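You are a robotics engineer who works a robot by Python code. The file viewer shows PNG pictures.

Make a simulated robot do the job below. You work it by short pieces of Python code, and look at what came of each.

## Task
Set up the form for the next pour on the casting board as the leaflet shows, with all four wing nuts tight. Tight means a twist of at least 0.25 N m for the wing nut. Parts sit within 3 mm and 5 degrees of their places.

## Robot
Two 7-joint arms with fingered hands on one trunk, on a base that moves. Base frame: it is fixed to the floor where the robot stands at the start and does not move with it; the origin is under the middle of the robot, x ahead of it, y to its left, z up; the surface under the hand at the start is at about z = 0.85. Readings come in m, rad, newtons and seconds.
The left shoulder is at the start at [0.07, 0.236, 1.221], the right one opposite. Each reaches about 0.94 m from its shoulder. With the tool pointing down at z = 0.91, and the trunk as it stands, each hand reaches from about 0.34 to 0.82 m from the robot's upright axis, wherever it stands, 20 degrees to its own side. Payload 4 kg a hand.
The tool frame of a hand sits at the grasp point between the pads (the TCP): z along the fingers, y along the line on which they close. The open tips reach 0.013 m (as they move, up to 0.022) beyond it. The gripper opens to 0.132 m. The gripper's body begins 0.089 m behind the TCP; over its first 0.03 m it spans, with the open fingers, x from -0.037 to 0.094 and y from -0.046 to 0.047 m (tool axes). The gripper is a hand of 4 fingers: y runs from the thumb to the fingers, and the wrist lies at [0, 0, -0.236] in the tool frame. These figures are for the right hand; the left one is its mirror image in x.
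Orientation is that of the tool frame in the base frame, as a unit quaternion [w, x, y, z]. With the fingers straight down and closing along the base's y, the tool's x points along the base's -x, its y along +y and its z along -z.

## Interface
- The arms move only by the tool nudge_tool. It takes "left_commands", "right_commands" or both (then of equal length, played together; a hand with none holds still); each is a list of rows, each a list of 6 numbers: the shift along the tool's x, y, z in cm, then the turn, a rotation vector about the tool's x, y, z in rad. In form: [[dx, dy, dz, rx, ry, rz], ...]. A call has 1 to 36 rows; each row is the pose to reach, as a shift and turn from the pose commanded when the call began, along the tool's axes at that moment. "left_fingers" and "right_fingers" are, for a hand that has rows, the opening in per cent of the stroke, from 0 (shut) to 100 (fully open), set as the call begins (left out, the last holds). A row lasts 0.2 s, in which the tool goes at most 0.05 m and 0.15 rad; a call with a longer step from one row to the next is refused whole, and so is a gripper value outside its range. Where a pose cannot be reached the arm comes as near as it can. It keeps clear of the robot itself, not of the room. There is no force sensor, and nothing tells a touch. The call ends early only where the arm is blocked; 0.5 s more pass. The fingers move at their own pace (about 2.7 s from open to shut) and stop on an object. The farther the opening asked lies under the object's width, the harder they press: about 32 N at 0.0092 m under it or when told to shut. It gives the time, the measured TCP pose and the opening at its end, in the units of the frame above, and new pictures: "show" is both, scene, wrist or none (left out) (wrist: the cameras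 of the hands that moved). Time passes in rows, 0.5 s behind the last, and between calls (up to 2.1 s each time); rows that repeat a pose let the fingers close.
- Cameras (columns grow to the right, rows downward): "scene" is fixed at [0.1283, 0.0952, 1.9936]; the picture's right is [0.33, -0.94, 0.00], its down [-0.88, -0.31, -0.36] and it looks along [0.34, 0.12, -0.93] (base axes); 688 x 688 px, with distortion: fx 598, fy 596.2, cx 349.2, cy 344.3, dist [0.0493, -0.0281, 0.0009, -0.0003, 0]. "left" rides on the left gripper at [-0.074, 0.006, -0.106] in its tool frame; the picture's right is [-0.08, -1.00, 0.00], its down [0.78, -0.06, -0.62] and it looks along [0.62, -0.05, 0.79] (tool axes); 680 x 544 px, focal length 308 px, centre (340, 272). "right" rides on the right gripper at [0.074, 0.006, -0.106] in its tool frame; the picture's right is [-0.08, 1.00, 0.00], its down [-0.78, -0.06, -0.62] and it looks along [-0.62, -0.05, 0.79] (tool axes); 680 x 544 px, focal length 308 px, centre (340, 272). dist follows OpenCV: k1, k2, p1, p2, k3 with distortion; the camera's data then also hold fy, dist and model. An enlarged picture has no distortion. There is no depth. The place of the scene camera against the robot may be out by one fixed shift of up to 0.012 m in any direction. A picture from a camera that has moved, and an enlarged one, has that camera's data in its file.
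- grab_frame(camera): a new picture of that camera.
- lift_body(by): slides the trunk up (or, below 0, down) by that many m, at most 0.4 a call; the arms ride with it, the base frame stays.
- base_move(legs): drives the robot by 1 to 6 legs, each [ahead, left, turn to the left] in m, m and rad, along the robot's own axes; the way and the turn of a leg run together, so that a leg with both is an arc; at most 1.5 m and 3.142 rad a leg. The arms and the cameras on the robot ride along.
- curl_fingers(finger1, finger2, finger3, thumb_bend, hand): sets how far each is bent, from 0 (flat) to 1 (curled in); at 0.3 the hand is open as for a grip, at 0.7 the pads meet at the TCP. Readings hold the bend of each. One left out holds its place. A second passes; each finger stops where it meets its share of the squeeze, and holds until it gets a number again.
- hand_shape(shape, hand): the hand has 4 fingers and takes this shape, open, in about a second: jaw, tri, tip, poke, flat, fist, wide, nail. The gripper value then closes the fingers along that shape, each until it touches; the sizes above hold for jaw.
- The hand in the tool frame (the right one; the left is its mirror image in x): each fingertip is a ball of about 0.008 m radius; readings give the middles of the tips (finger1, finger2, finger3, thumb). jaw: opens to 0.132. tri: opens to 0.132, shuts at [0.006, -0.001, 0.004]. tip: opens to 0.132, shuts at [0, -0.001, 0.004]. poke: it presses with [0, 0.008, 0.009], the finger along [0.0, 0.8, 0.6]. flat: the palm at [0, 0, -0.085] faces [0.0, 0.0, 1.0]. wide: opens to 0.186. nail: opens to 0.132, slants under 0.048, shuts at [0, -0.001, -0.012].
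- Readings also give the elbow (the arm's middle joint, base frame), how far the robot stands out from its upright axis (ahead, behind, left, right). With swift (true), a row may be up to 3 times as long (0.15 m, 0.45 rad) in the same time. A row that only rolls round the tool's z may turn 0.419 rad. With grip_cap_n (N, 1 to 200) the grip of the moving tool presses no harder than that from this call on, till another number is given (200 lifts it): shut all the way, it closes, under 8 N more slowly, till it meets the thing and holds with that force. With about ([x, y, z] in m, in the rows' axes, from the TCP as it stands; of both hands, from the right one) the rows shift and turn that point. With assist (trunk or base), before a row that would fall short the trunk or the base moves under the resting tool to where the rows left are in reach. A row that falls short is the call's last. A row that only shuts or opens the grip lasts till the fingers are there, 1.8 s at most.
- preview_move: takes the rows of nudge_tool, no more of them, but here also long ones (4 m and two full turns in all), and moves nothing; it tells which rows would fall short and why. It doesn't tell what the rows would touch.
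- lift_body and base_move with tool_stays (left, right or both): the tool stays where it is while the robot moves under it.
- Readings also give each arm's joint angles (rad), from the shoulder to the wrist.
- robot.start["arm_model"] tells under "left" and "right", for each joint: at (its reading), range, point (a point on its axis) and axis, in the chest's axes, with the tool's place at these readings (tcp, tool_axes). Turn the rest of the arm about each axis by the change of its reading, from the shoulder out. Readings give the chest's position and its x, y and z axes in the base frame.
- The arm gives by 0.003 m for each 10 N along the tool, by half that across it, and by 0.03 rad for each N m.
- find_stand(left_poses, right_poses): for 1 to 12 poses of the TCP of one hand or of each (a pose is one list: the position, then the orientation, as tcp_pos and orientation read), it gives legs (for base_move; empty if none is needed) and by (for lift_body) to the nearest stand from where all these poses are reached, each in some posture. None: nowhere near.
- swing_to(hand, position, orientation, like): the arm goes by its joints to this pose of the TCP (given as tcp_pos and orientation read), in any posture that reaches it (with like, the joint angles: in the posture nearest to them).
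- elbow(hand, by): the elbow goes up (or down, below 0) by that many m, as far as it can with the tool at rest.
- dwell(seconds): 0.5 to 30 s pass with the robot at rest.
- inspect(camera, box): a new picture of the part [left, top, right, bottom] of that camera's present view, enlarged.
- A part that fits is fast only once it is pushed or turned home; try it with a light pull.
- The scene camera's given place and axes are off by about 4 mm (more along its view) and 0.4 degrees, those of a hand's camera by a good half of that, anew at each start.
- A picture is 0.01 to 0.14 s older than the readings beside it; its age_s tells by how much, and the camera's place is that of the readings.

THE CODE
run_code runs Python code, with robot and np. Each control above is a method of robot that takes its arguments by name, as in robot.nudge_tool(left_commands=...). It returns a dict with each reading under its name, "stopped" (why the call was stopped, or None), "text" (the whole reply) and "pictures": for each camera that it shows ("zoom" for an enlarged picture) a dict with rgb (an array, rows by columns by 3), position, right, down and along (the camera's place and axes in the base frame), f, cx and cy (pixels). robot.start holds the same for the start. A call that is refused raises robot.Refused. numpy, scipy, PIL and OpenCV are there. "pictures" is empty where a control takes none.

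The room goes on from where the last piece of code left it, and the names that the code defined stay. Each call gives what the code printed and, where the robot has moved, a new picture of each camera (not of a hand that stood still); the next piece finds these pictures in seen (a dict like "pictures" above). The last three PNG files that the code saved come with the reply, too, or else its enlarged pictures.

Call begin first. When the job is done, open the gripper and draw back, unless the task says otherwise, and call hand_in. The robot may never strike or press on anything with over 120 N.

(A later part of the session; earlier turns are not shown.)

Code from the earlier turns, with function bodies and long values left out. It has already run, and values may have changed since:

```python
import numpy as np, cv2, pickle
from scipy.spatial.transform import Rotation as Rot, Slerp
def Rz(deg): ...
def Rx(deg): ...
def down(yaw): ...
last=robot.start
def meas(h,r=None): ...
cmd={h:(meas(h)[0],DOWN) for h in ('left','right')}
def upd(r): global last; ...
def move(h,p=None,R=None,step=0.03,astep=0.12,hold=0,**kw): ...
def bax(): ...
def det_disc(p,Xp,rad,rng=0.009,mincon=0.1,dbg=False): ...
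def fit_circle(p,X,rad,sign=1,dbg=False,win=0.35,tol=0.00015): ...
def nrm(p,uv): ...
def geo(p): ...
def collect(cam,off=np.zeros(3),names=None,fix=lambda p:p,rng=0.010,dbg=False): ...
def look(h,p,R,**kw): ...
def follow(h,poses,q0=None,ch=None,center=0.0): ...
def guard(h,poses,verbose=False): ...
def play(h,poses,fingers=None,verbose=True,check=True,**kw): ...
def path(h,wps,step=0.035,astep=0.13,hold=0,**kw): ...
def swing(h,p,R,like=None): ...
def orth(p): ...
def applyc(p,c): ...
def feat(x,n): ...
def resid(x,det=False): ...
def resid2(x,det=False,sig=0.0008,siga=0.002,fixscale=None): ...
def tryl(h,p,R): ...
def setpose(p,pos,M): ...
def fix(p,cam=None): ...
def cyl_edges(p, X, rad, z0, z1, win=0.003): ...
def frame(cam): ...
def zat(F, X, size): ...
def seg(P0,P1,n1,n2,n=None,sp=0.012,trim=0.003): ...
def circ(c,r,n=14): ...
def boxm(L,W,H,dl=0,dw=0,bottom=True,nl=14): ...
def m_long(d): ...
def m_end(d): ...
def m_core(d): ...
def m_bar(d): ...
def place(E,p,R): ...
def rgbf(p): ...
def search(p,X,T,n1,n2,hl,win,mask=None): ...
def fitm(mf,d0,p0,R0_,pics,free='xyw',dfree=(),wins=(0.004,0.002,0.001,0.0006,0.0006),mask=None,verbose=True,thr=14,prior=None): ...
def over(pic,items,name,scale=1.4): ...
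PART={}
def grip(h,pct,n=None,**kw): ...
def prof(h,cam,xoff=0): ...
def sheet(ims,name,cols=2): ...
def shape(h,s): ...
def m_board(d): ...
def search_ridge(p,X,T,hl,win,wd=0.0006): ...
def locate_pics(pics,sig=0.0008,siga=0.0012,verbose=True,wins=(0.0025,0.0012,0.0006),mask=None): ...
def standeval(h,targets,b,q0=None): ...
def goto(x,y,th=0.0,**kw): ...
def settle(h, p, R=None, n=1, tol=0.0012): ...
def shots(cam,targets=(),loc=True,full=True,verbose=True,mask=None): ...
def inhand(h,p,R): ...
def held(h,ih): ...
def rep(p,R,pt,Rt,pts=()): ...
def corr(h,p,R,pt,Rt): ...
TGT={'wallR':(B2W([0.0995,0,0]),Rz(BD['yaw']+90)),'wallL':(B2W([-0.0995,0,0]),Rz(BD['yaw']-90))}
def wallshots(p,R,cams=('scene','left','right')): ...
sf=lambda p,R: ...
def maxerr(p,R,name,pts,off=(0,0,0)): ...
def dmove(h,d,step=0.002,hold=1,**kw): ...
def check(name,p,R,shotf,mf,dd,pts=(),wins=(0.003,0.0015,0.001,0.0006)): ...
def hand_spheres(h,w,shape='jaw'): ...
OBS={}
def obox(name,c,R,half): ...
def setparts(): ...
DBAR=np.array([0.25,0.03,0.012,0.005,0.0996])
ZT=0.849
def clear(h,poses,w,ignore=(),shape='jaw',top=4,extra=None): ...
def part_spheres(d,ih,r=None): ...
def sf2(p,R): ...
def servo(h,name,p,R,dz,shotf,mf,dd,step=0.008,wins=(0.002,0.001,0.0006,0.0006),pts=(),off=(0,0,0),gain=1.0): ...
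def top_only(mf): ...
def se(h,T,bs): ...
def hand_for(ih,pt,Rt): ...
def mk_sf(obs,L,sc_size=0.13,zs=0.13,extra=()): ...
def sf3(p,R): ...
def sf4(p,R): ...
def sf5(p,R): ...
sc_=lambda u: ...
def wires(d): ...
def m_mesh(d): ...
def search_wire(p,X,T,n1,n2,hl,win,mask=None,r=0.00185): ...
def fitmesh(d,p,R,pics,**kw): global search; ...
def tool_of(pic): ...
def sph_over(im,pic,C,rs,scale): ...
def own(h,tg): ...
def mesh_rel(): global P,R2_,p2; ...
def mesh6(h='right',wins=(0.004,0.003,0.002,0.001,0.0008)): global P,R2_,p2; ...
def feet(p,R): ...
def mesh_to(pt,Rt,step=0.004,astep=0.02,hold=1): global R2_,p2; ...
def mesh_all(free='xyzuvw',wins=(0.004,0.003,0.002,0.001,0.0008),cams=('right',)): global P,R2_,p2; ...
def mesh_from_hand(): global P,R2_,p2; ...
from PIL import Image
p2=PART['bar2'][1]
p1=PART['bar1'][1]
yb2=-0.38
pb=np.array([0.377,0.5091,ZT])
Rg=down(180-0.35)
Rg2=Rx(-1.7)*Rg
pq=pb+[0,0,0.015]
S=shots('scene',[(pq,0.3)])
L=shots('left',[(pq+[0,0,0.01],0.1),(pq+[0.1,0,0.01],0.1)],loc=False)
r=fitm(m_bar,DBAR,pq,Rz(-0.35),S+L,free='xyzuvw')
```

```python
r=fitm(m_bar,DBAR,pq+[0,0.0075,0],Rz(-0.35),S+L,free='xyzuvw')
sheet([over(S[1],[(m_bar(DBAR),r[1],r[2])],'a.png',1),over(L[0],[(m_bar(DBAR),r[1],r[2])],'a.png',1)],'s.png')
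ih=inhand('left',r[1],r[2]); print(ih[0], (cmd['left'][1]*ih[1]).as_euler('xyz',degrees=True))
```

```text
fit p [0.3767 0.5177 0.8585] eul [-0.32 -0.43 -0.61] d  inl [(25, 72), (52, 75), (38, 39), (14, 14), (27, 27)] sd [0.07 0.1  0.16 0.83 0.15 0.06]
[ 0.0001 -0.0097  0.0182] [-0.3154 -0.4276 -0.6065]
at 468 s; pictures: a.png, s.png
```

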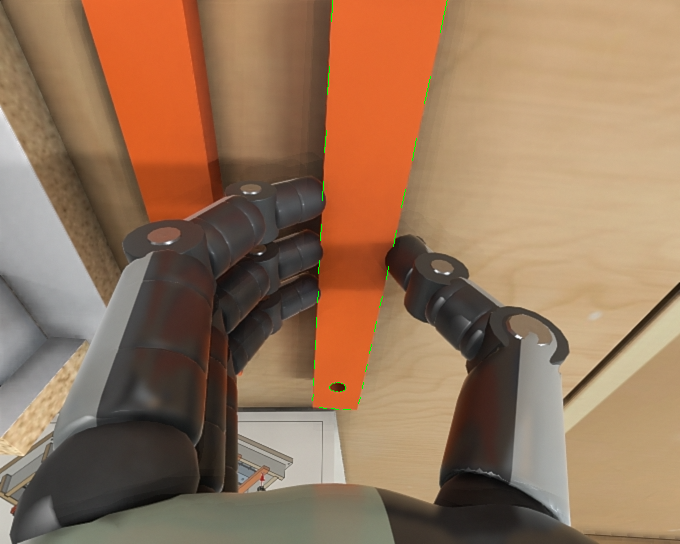

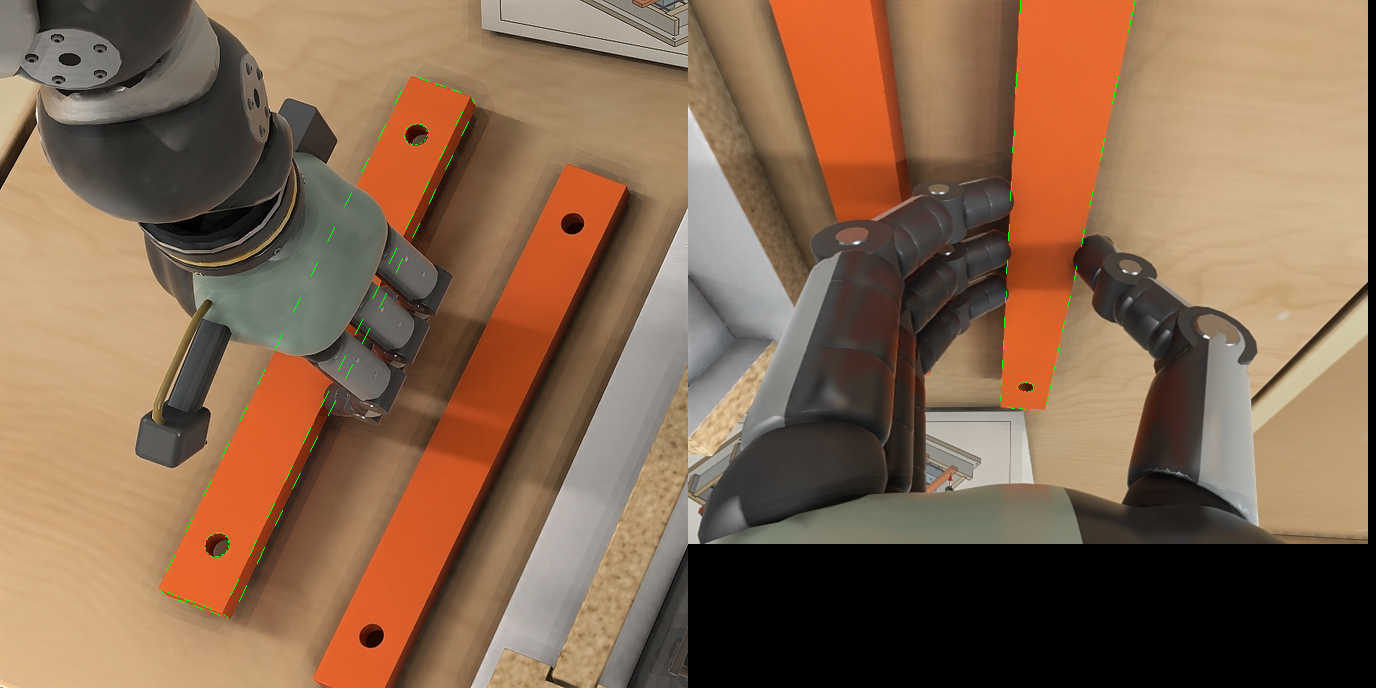

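```python
def barown(h,p,R,free='xyzuvw'):
    L=shots(h,[(p+R.apply([0,0,0.012]),0.1),(p+R.apply([0.1,0,0.012]),0.06),(p+R.apply([-0.05,0,0.012]),0.08)],loc=False)
    r=fitm(m_bar,DBAR,p,R,L,free=free)
    tp,tR=tool_of(L[0])
    print('in tool',tR.inv().apply(r[1]-tp), (tR.inv()*r[2]).as_euler('xyz',degrees=True))
    return L,r
L,r2=barown('left',r[1],r[2])
ft=np.array(last['left_fingertips']); tp,tR=tool_of(L[0])
im=over(L[1],[(m_bar(DBAR),r2[1],r2[2])],'a.png',2)
im=sph_over(im,L[1],tp+tR.apply(ft),[0.009]*4,2)
(im if im is not None else Image.open('a.png')).save('s.png')
```

```text
fit p [0.3771 0.5176 0.8589] eul [-0.55 -0.07 -0.58] d  inl [(38, 39), (13, 13), (23, 24), (7, 7)] sd [0.42 0.12 0.24 1.1  0.22 0.05]
in tool [-0.0003 -0.0077  0.0161] [-178.8977    0.2105    0.0563]
at 468 s; pictures: a.png, s.png
```

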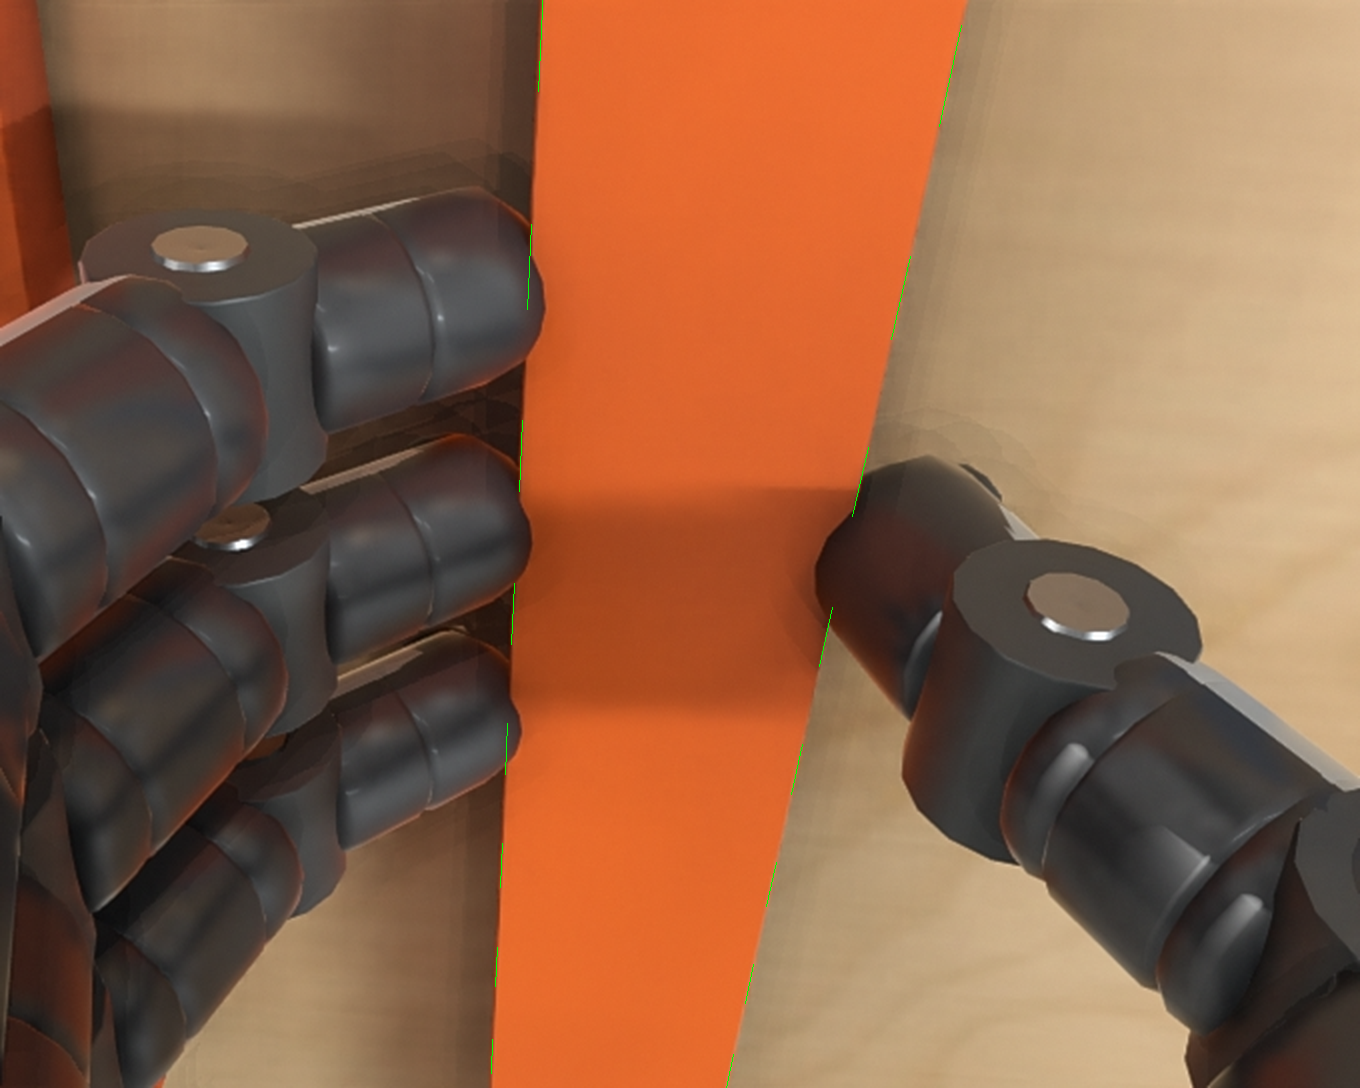

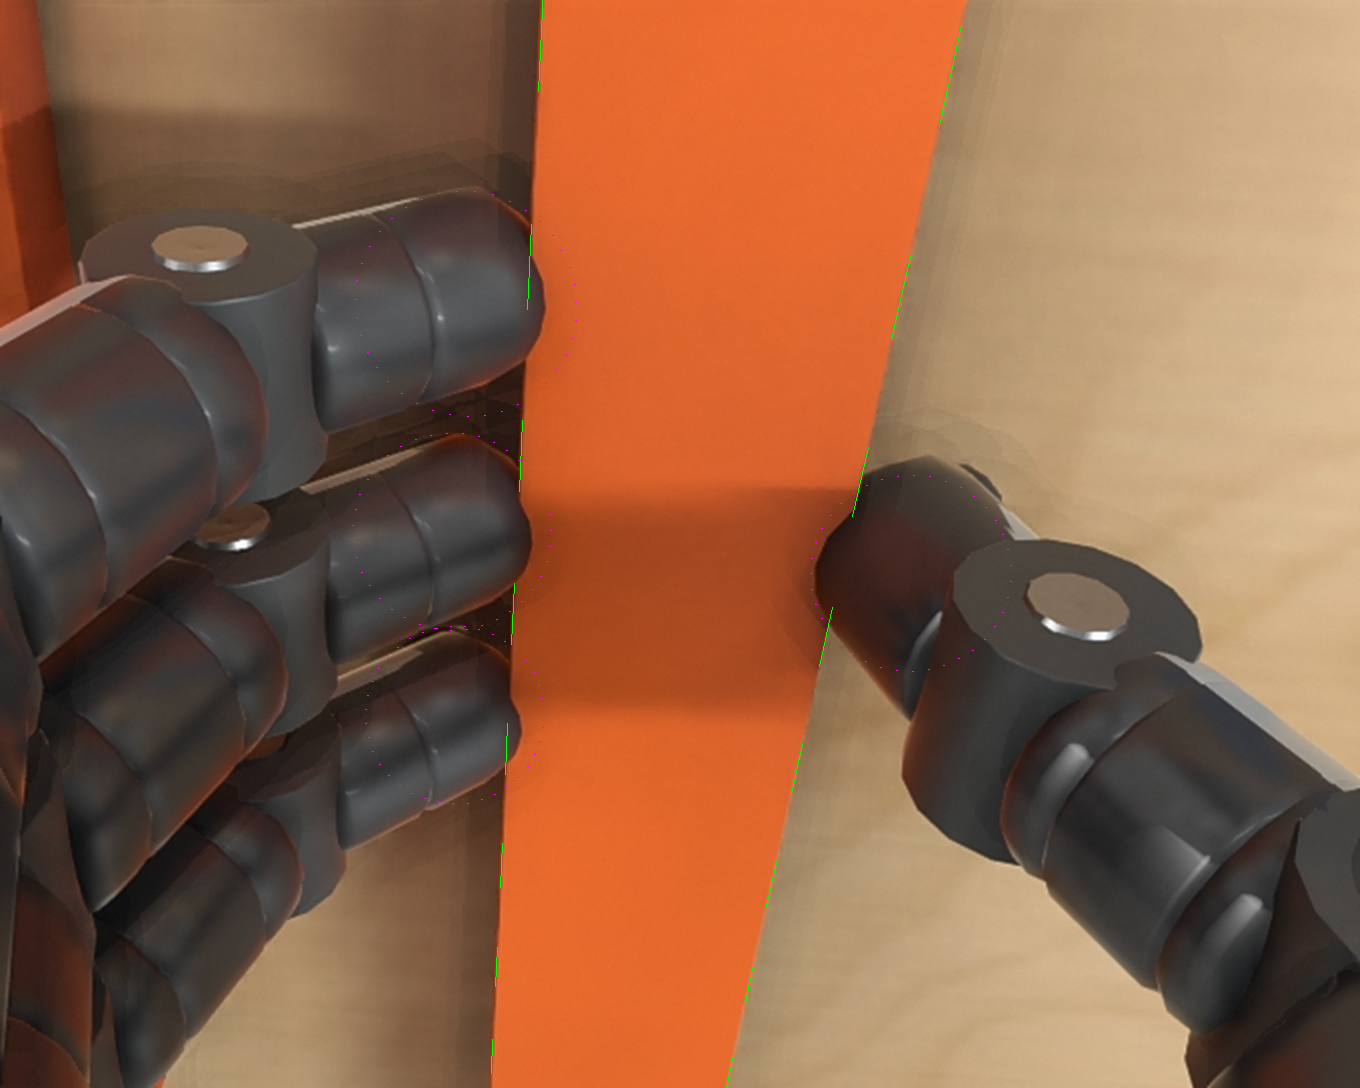

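```python
upd(robot.dwell(seconds=4))
L,r3=barown('left',r2[1],r2[2])
print(last['left_gripper_width'])
dmove('left',[0,0,0.02],step=0.01,hold=1)
L,r3=barown('left',r2[1]+[0,0,0.02],r2[2])
print(last['left_gripper_width'])
over(L[0],[(m_bar(DBAR),r3[1],r3[2])],'s.png',1)
```

```text
fit p [0.3771 0.5177 0.8587] eul [-0.51 -0.05 -0.58] d  inl [(38, 39), (13, 13), (23, 24), (7, 7)] sd [0.43 0.12 0.24 1.11 0.22 0.05]
in tool [-0.0003 -0.0077  0.0161] [-178.8811    0.1999    0.055 ]
0.0267
left at [0.3761 0.5103 0.896 ] err mm [-0.4  1.7 -1. ] deg [ 0.1   0.12 -0.22] w 0.0267
fit p [0.377  0.5177 0.8794] eul [-0.29 -0.1  -0.66] d  inl [(37, 39), (13, 13), (23, 24), (7, 7)] sd [0.43 0.12 0.25 1.08 0.22 0.05]
in tool [-0.0001 -0.0077  0.0164] [-178.6983    0.2525    0.0816]
0.0267
at 473 s; pictures: scene, left, s.png
```

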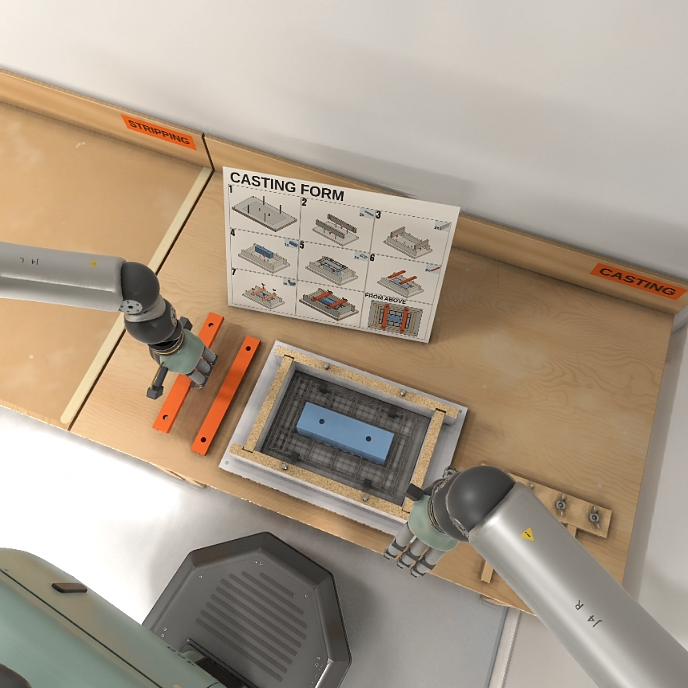

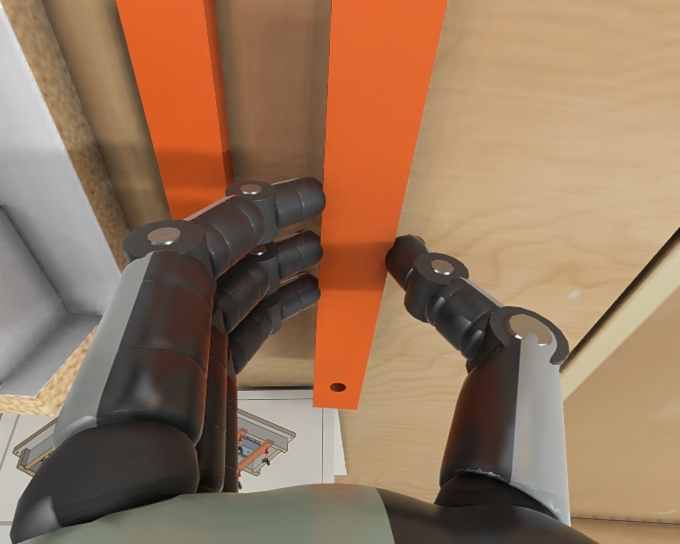

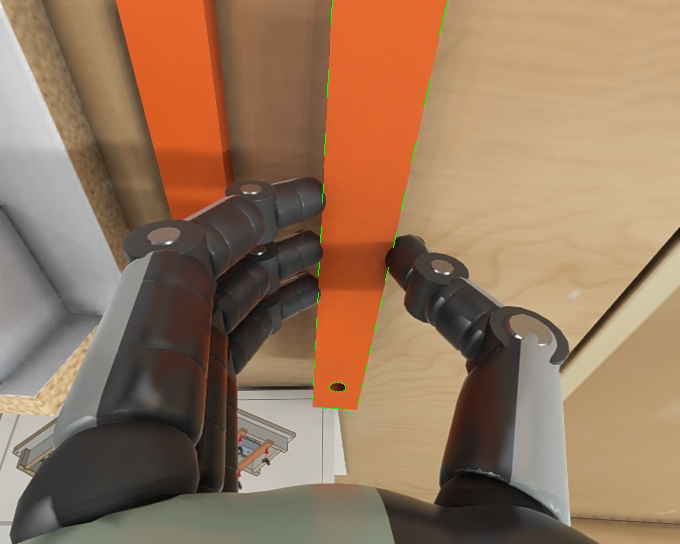

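```python
ih=inhand('left',r3[1],r3[2])
pt,Rt=TGT['barL']
hp,hR=hand_for(ih,pt+[0,0,0.040],Rt)
c0=cmd['left'][0]
path('left',[(np.array([c0[0]-0.015,c0[1],hp[2]]),cmd['left'][1]),(hp,hR)],step=0.018,hold=2)
move('right',[0.37,0.06,1.02],Rx(10)*down(90),hold=1)
def bar_sf(p,R):
    e=[p+R.apply([s*0.0995,0,0.004]) for s in (-1,1)]
    S=shots('scene',[(e[0],0.11),(e[1],0.11)],full=False)
    Rr=shots('right',[(e[0],0.09),(e[1],0.09)])
    return S+Rr
p,R=held('left',ih)
P=bar_sf(p,R)
r=fitm(m_bar,DBAR,p,R,P,free='xyzuvw')
HP=[(0.0995,0,0),(-0.0995,0,0)]
rep(r[1],r[2],pt,Rt,HP)
print(len(P))
sheet([over(q,[(m_bar(DBAR),r[1],r[2])],'a.png',1) for q in (P[0],P[1],P[-2],P[-1])],'s.png')
```

```text
left at [0.3579 0.2593 0.9763] err mm [-0.7  0.8 -2.2] deg [ 0.15  0.13 -0.26] w 0.0267
right at [0.369  0.0585 1.0204] err mm [-1.  -1.5  0.4] deg [ 0.22  0.01 -0.08] w 0.1319
loc right [ 1.21 -0.83 -0.46] [ 0.008  0.005 -0.007] inl 180 294 sd [0.2  0.13 0.14]
fit p [0.3578 0.2681 0.9607] eul [-0.72  0.07 -1.04] d  inl [(27, 41), (24, 28), (42, 72), (23, 27), (32, 32)] sd [0.05 0.05 0.04 0.26 0.04 0.04]
off mm [-1.4   0.41 39.84] deg [-0.72  0.07  0.05] [array([-1.4 ,  0.49, 39.72]), array([-1.4 ,  0.33, 39.97])]
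5
at 481 s; pictures: scene, right, left, a.png, s.png
```

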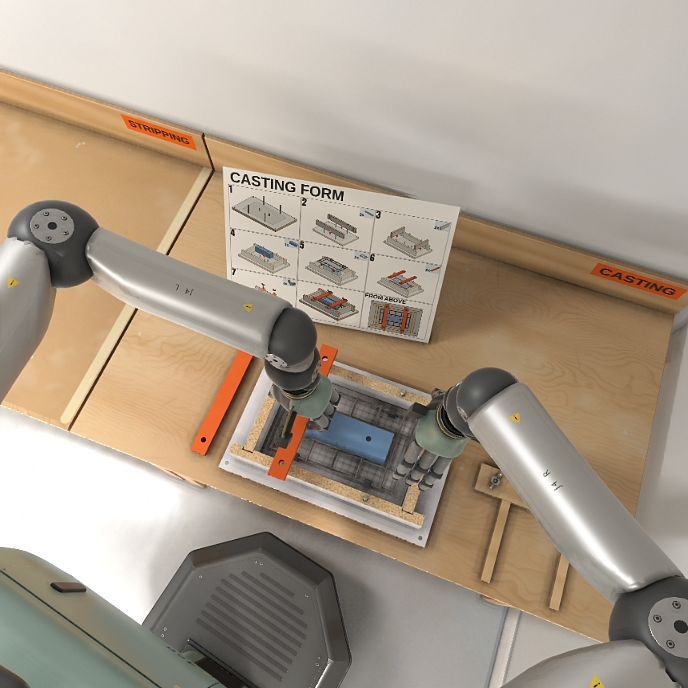

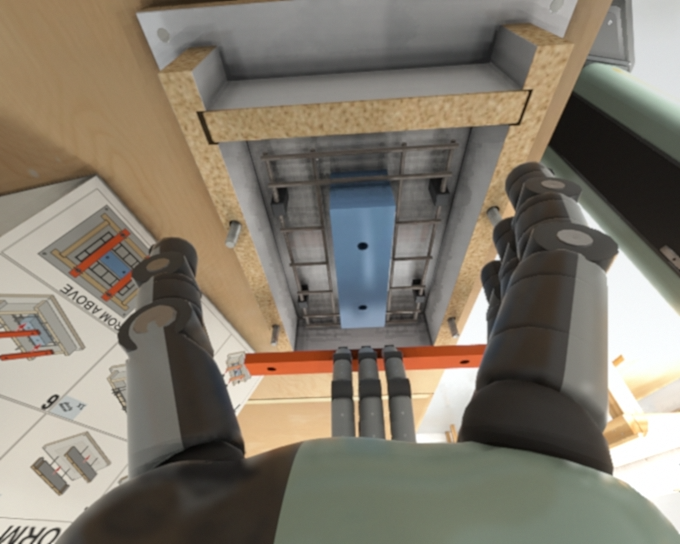

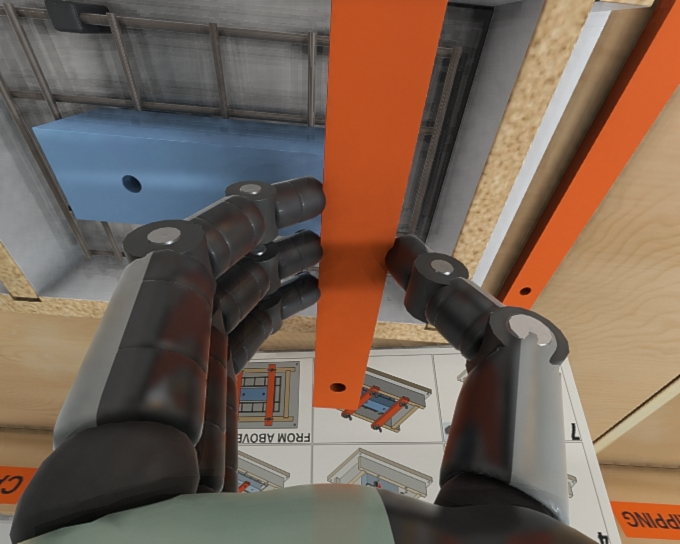

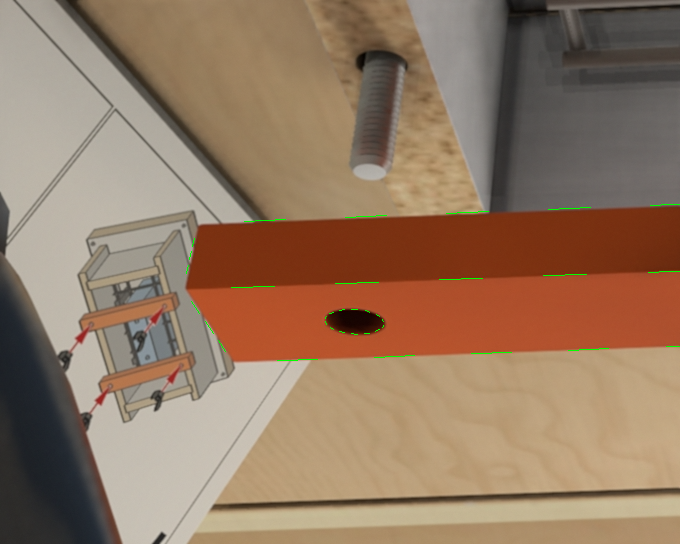

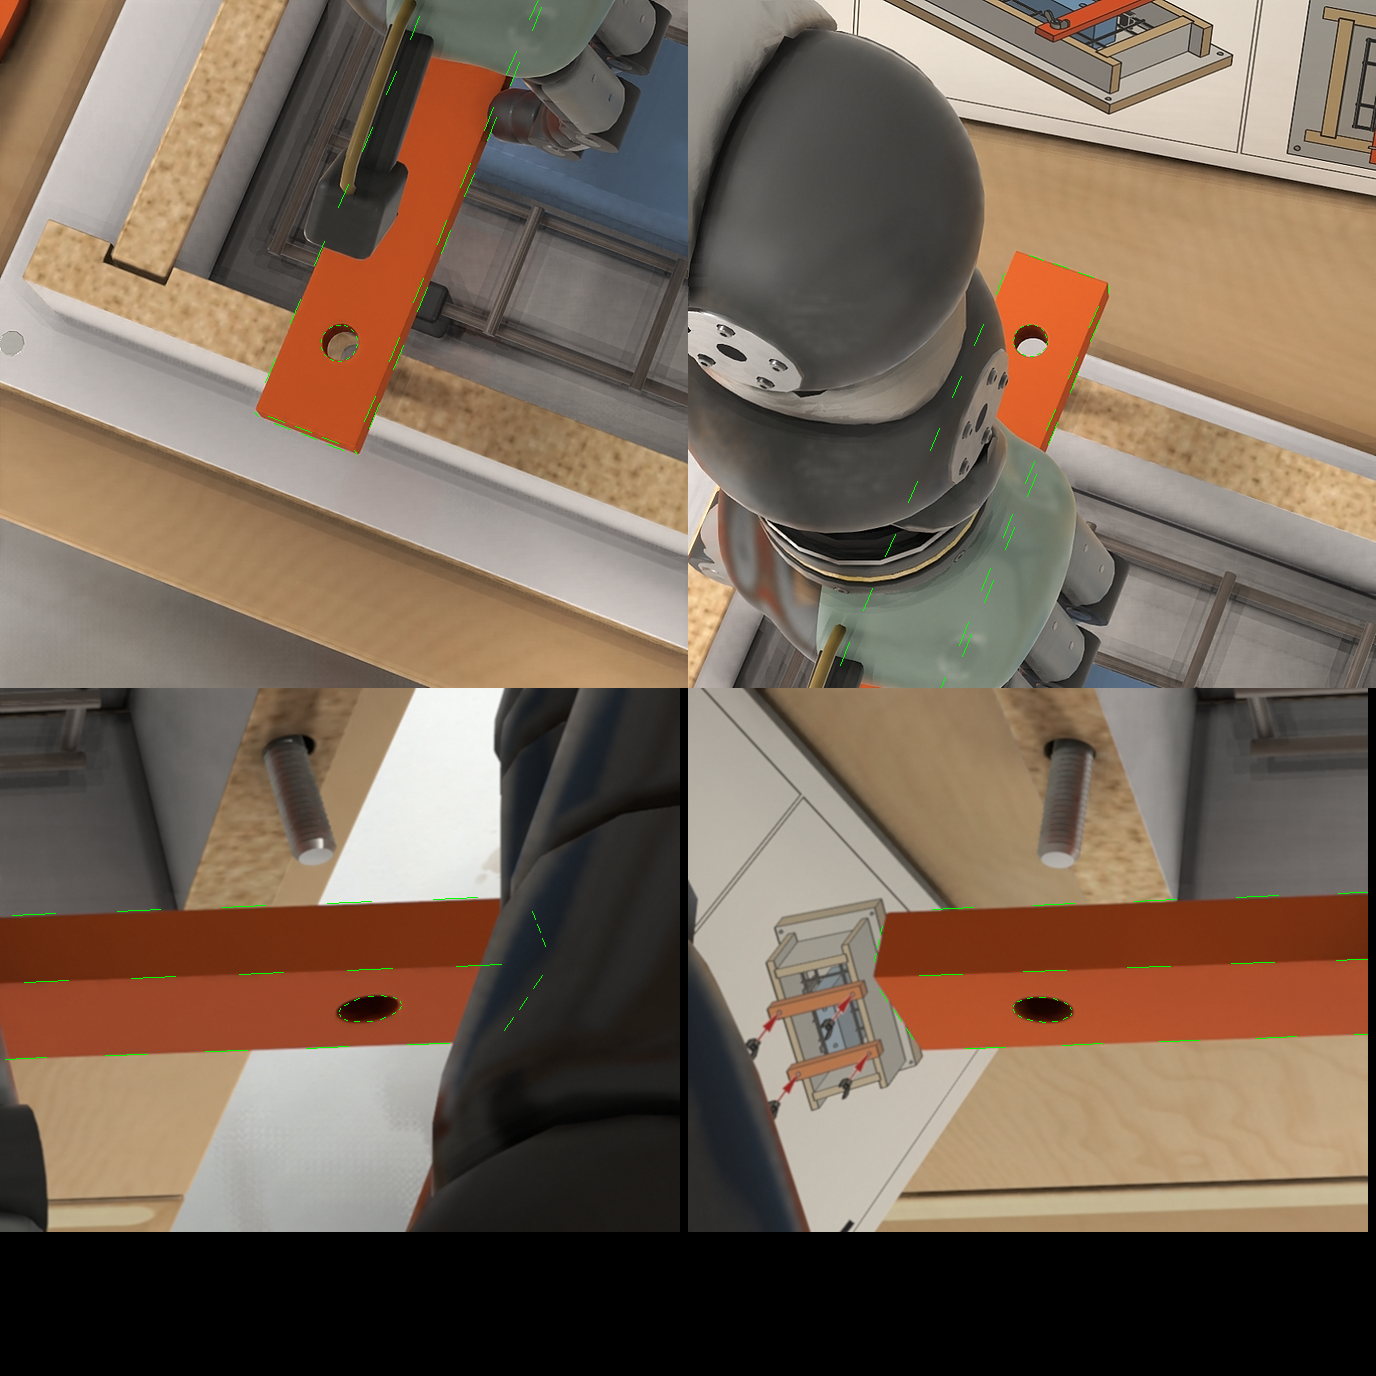

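```python
def bstep(name,p,R,dz,gain=0.7,step=0.005):
    pt,Rt=TGT[name]
    d=pt-p; d[:2]*=gain; d[2]+=dz
    Rn=Rot.from_rotvec((Rt*R.inv()).as_rotvec()*gain)*R
    hp,hR=corr('left',p,R,p+d,Rn)
    move('left',hp,hR,step=step,hold=2,verbose=False)
    P=bar_sf(p+d,Rn)
    r=fitm(m_bar,DBAR,p+d,Rn,P,free='xyzuvw',wins=(0.003,0.0015,0.001,0.0006))
    rep(r[1],r[2],pt,Rt,HP)
    return r[1],r[2],P
p,R,P=bstep('barL',r[1],r[2],0.027,1.0)
p,R,P=bstep('barL',p,R,0.024,0.7)
sheet([over(q,[(m_bar(DBAR),p,R)],'a.png',1) for q in (P[0],P[1],P[-2],P[-1])],'s.png')
```

```text
loc right [-0.32 -0.59  0.15] [-0.042  0.04   0.054] inl 200 326 sd [0.19 0.1  0.12]
fit p [0.3587 0.2671 0.9476] eul [-0.11 -0.01 -0.99] d  inl [(35, 41), (23, 29), (34, 74), (23, 29), (34, 34)] sd [0.05 0.05 0.04 0.26 0.04 0.05]
off mm [-0.47 -0.59 26.74] deg [-0.11 -0.01  0.09] [array([-0.47, -0.43, 26.76]), array([-0.47, -0.75, 26.72])]
loc right [-0.61 -0.78  0.12] [ 0.013 -0.029  0.042] inl 185 328 sd [0.18 0.12 0.13]
fit p [0.3595 0.2669 0.9459] eul [-0.08 -0.11 -1.  ] d  inl [(35, 41), (22, 29), (35, 74), (27, 32), (28, 34)] sd [0.06 0.05 0.04 0.26 0.04 0.05]
off mm [ 0.41 -0.68 24.99] deg [-0.08 -0.11  0.08] [array([ 0.41, -0.54, 25.18]), array([ 0.41, -0.82, 24.81])]
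at 482 s; pictures: scene, left, a.png, s.png
```

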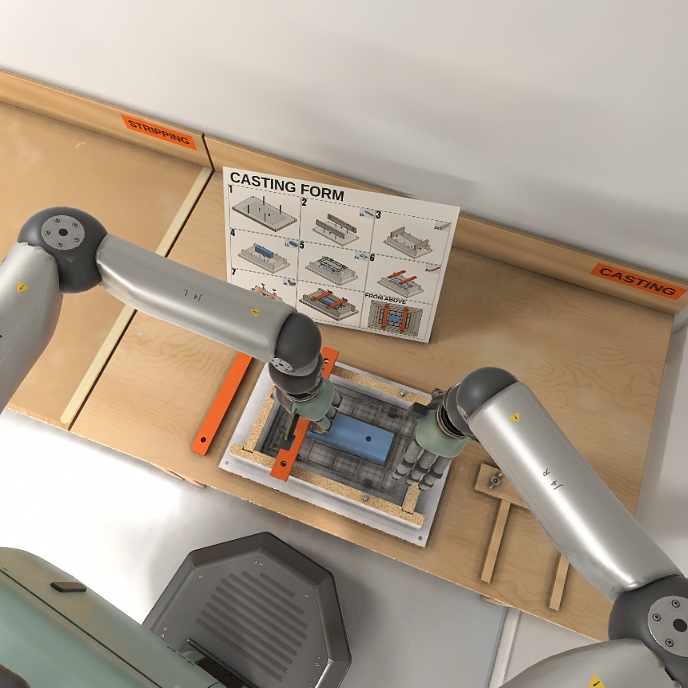

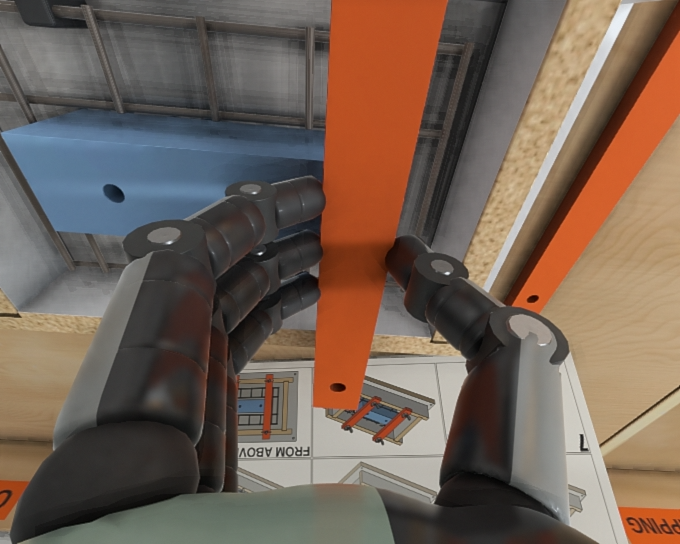

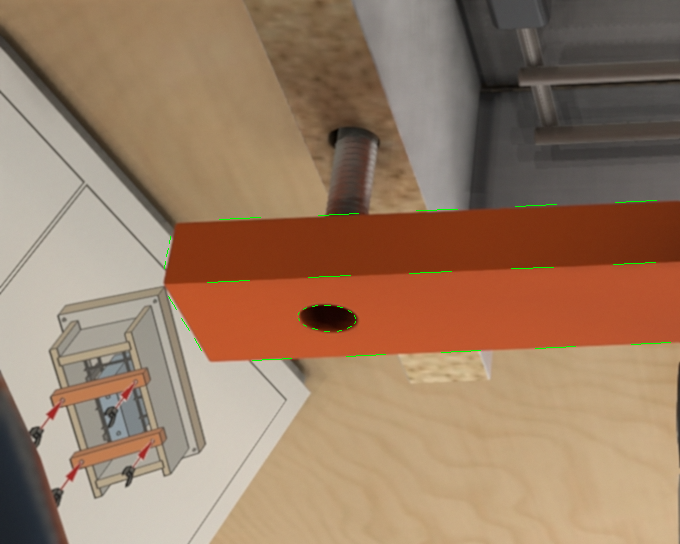

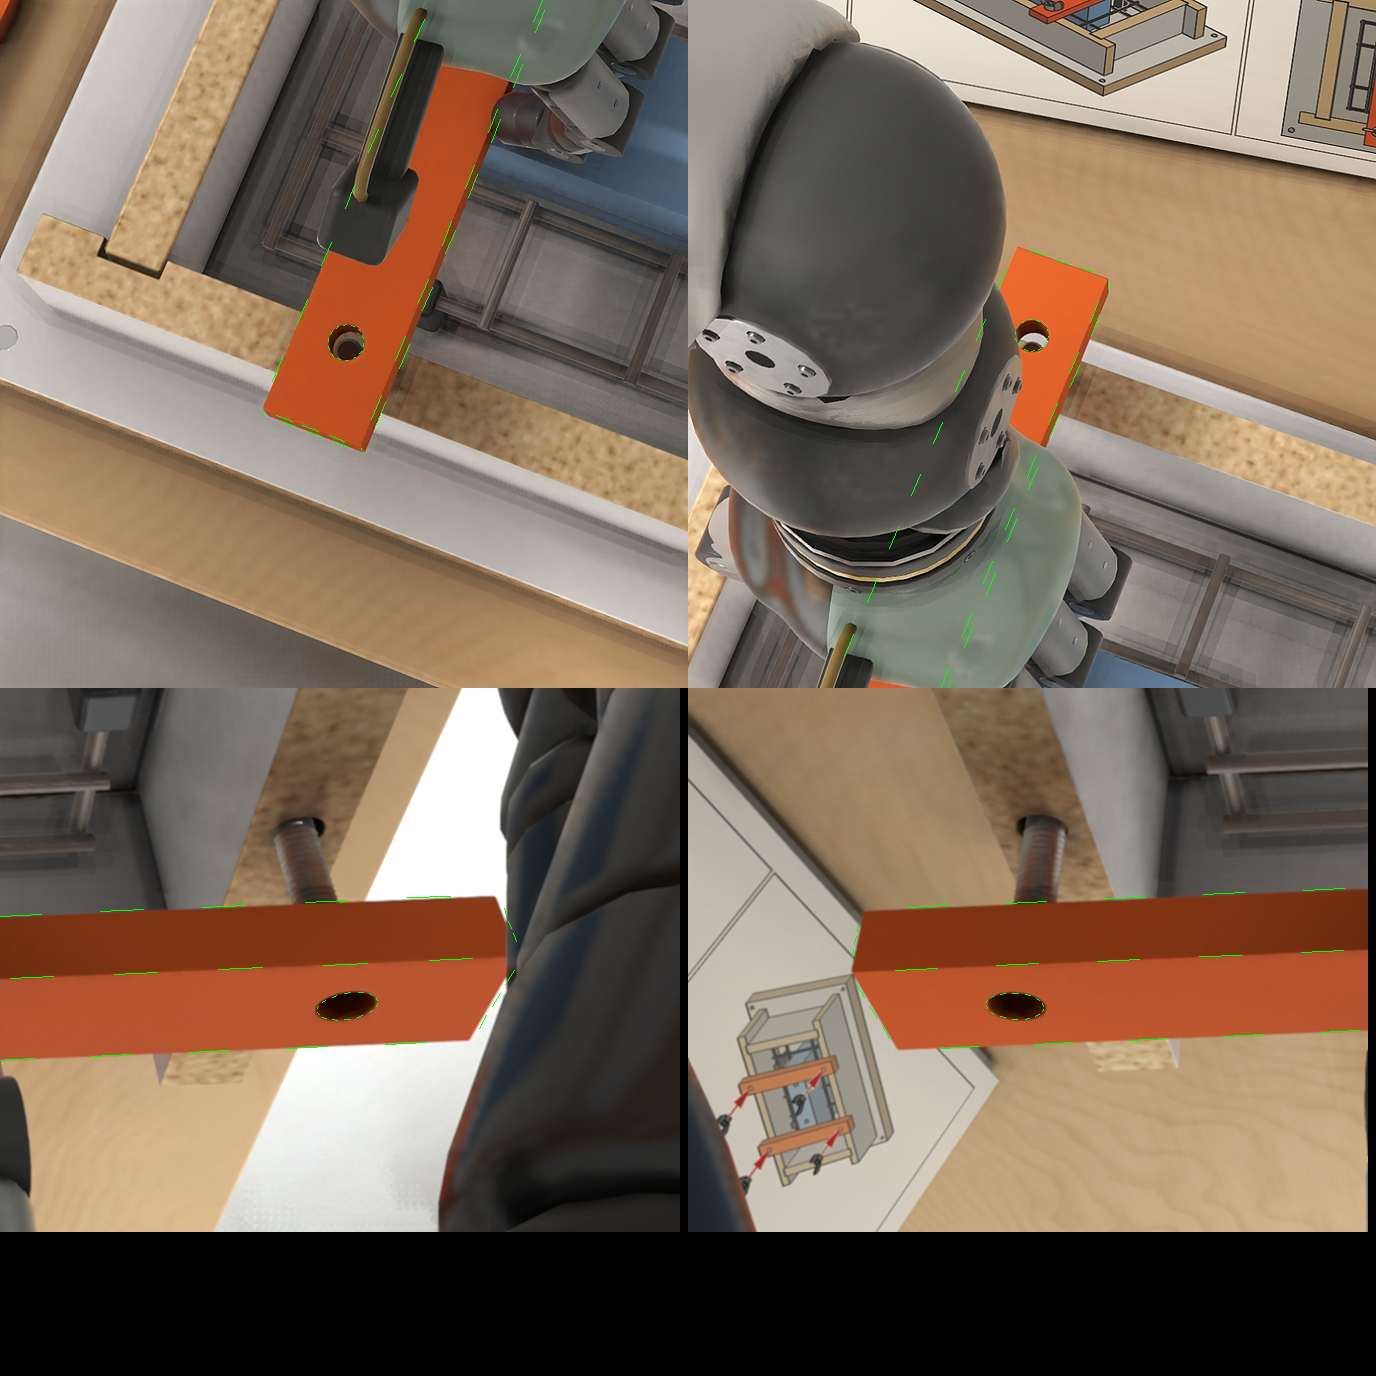

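```python
p,R,P=bstep('barL',p,R,0.0228,0.8,0.002)
p,R,P=bstep('barL',p,R,0.018,0.6,0.002)
ok=abs(p[2]-TGT['barL'][0][2]-0.018)<0.002 and abs(R.as_euler('xyz',degrees=True)[1])<0.8
print(ok)
if ok:
    p,R,P=bstep('barL',p,R,0.009,0.5,0.003)
sheet([over(q,[(m_bar(DBAR),p,R)],'a.png',1) for q in (P[0],P[1],P[-2],P[-1])],'s.png')
```

```text
loc right [-0.57 -0.9   0.12] [ 0.01  -0.007  0.042] inl 194 316 sd [0.18 0.11 0.13]
fit p [0.36   0.2669 0.944 ] eul [ 0.45  0.13 -0.98] d  inl [(37, 40), (19, 24), (35, 77), (26, 32), (25, 34)] sd [0.05 0.05 0.04 0.27 0.05 0.05]
off mm [ 0.85 -0.7  23.06] deg [0.45 0.13 0.1 ] [array([ 0.85, -0.52, 22.84]), array([ 0.85, -0.87, 23.29])]
loc right [-0.53 -0.73  0.11] [-0.013 -0.007  0.036] inl 186 305 sd [0.19 0.11 0.13]
fit p [0.3596 0.2681 0.9386] eul [-0.06 -0.04 -1.  ] d  inl [(36, 41), (21, 29), (30, 77), (26, 33), (23, 34)] sd [0.06 0.05 0.04 0.26 0.05 0.05]
off mm [ 0.4   0.52 17.71] deg [-0.06 -0.04  0.08] [array([ 0.4 ,  0.66, 17.78]), array([ 0.4 ,  0.38, 17.64])]
True
loc right [-0.37 -0.73  0.1 ] [-0.01   0.02   0.048] inl 170 291 sd [0.17 0.1  0.12]
fit p [0.3581 0.2684 0.9293] eul [ 0.05  0.01 -1.06] d  inl [(27, 40), (20, 29), (37, 72), (20, 29), (30, 31)] sd [0.05 0.05 0.05 0.27 0.05 0.05]
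off mm [-1.02  0.7   8.41] deg [0.05 0.01 0.02] [array([-1.02,  0.74,  8.39]), array([-1.02,  0.66,  8.42])]
at 486 s; pictures: scene, left, a.png, s.png
```

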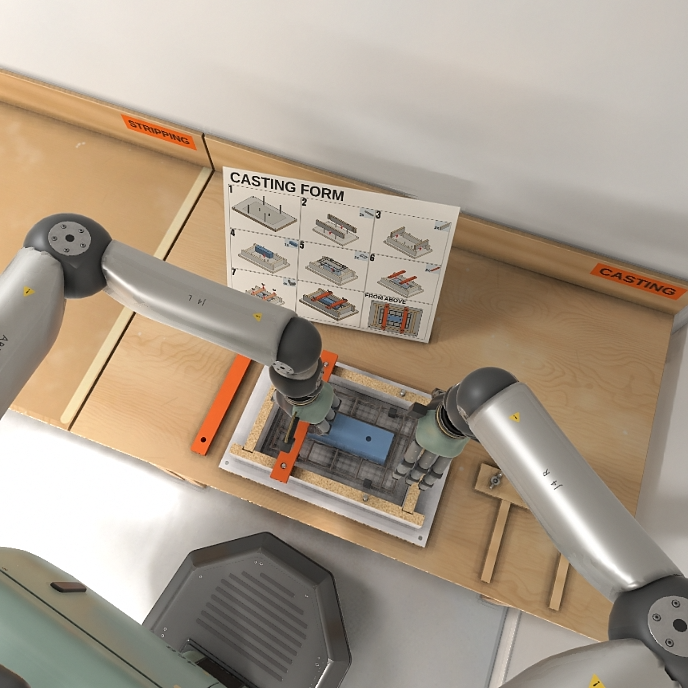

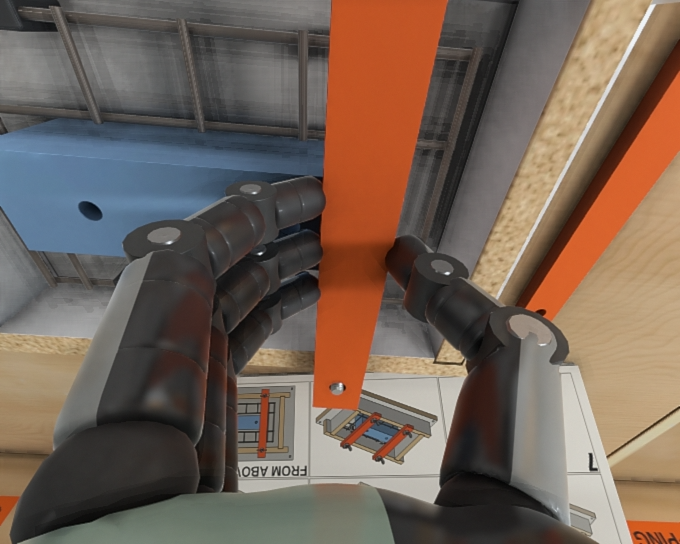

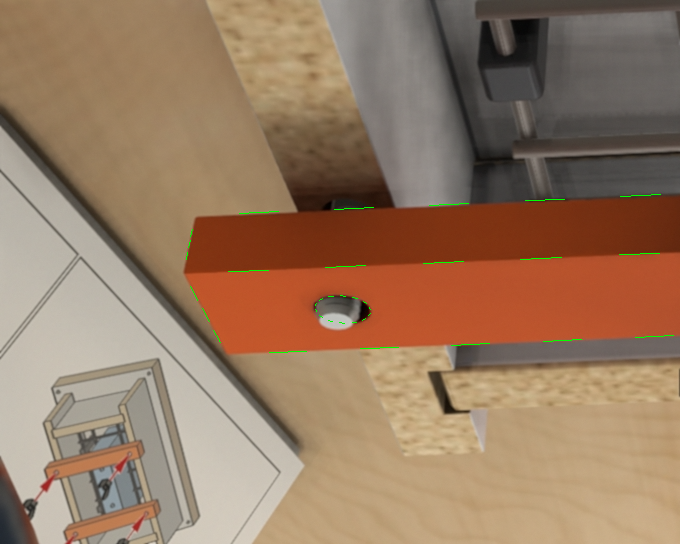

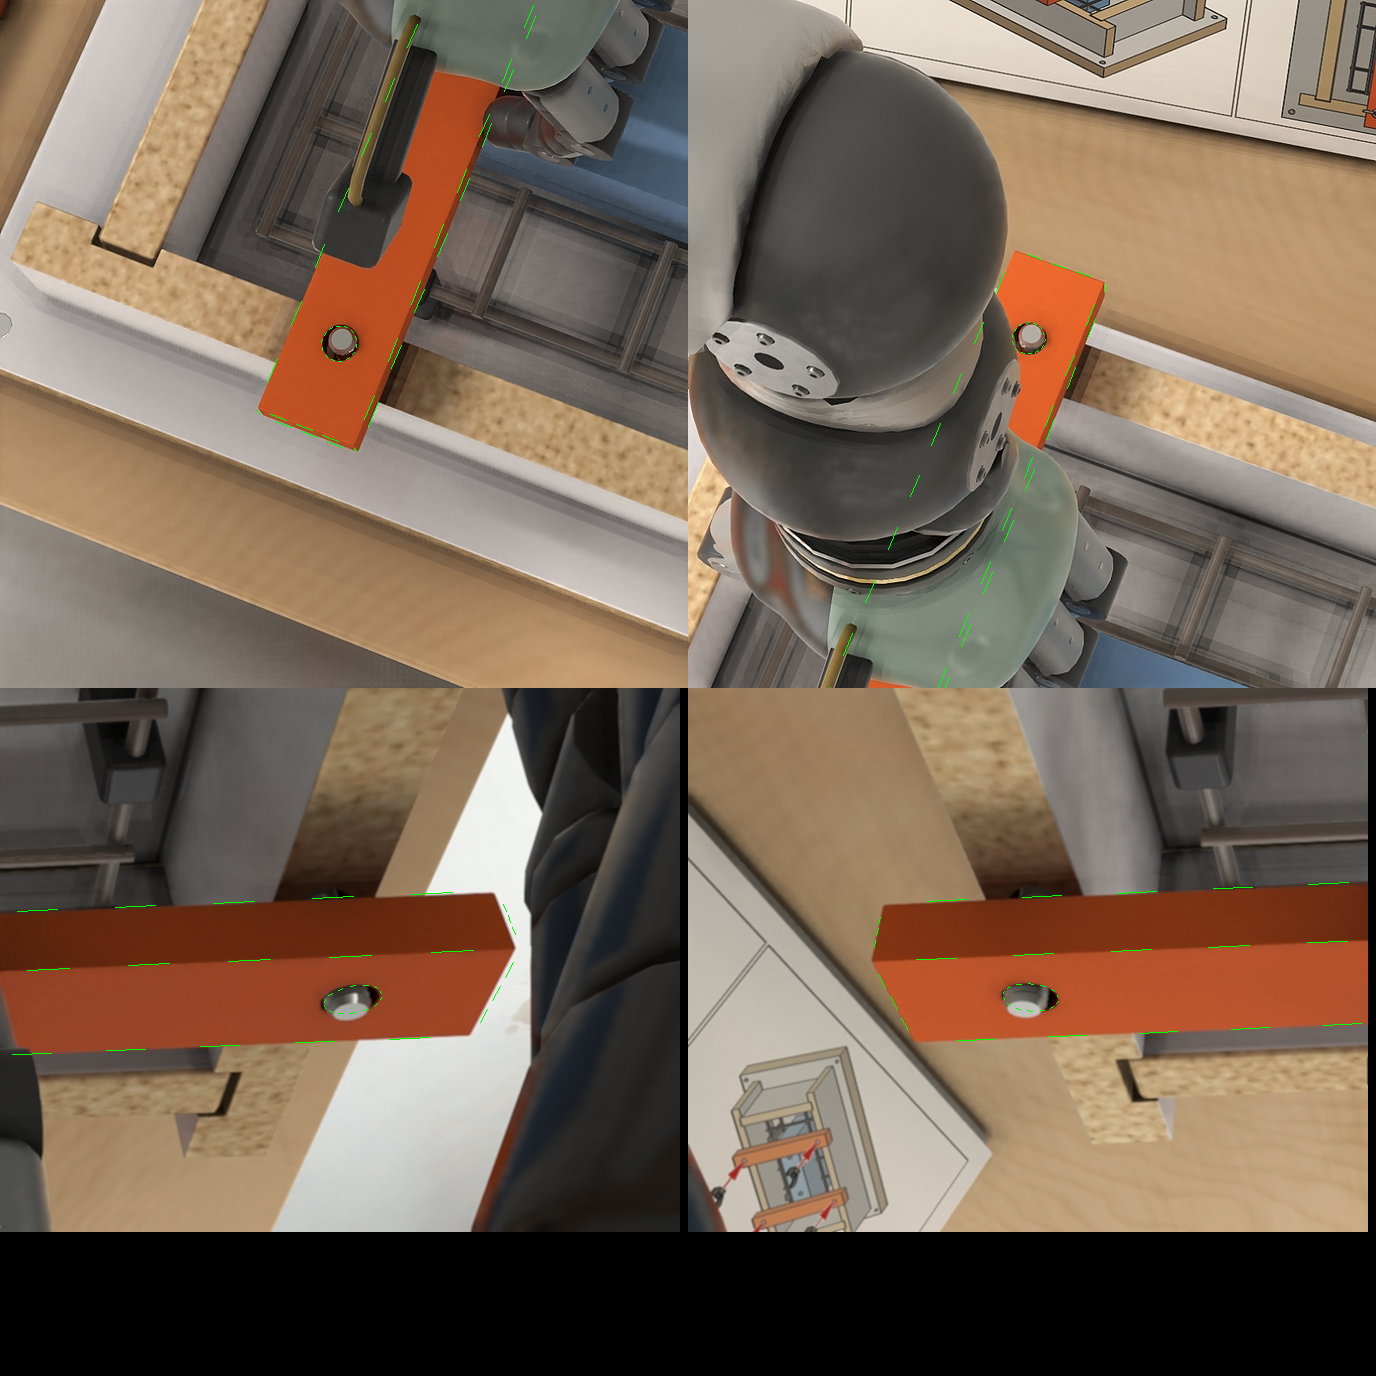

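```python
p,R,P=bstep('barL',p,R,0.003,0.6,0.003)
p,R,P=bstep('barL',p,R,-0.0005,0.6,0.002)
grip('left',38,5)
dmove('left',[0,0,0.07],step=0.012,hold=1)
P=bar_sf(*TGT['barL'])
r=fitm(m_bar,DBAR,*TGT['barL'],P,free='xyzuvw'); rep(r[1],r[2],*TGT['barL'],HP)
PART.pop('bar2'); OBS.pop('bar2'); PART['barL']=(DBAR,r[1],r[2])
sheet([over(q,[(m_bar(DBAR),r[1],r[2])],'a.png',1) for q in (P[0],P[1],P[-2],P[-1])],'s.png')
```

```text
loc right [-0.32 -0.62  0.14] [-0.026  0.035  0.039] inl 160 269 sd [0.2  0.11 0.13]
fit p [0.3585 0.2681 0.9248] eul [ 0.03  0.02 -1.03] d  inl [(23, 40), (20, 28), (20, 75), (19, 25), (32, 35)] sd [0.05 0.05 0.05 0.27 0.06 0.05]
off mm [-0.64  0.44  3.87] deg [0.03 0.02 0.05] [array([-0.64,  0.52,  3.84]), array([-0.64,  0.35,  3.89])]
loc right [-0.39 -0.7  -0.  ] [-0.016  0.032  0.044] inl 173 293 sd [0.18 0.11 0.13]
fit p [0.36   0.2671 0.9215] eul [-0.44  0.03 -1.04] d  inl [(21, 38), (16, 28), (32, 73), (17, 29), (29, 32)] sd [0.06 0.05 0.05 0.28 0.06 0.05]
off mm [ 0.85 -0.51  0.58] deg [-0.44  0.03  0.05] [array([ 0.85, -0.43,  0.53]), array([ 0.85, -0.58,  0.63])]
left at [0.3595 0.259  0.9376] err mm [-0.7  0.7  0.6] deg [ 0.04 -0.04  0.06] w 0.0492
left at [0.3601 0.258  1.0073] err mm [-0.1 -0.3  0.3] deg [ 0.04 -0.15 -0.05] w 0.0496
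loc right [-0.49 -0.64  0.16] [-0.028  0.024  0.039] inl 178 288 sd [0.17 0.11 0.13]
fit p [0.36   0.2671 0.9215] eul [-0.48  0.03 -1.03] d  inl [(32, 40), (17, 29), (38, 77), (18, 28), (30, 32)] sd [0.06 0.05 0.05 0.29 0.06 0.05]
off mm [ 0.89 -0.55  0.64] deg [-0.48  0.03  0.06] [array([ 0.89, -0.45,  0.58]), array([ 0.89, -0.64,  0.7 ])]
at 492 s; pictures: scene, left, a.png, s.png
```

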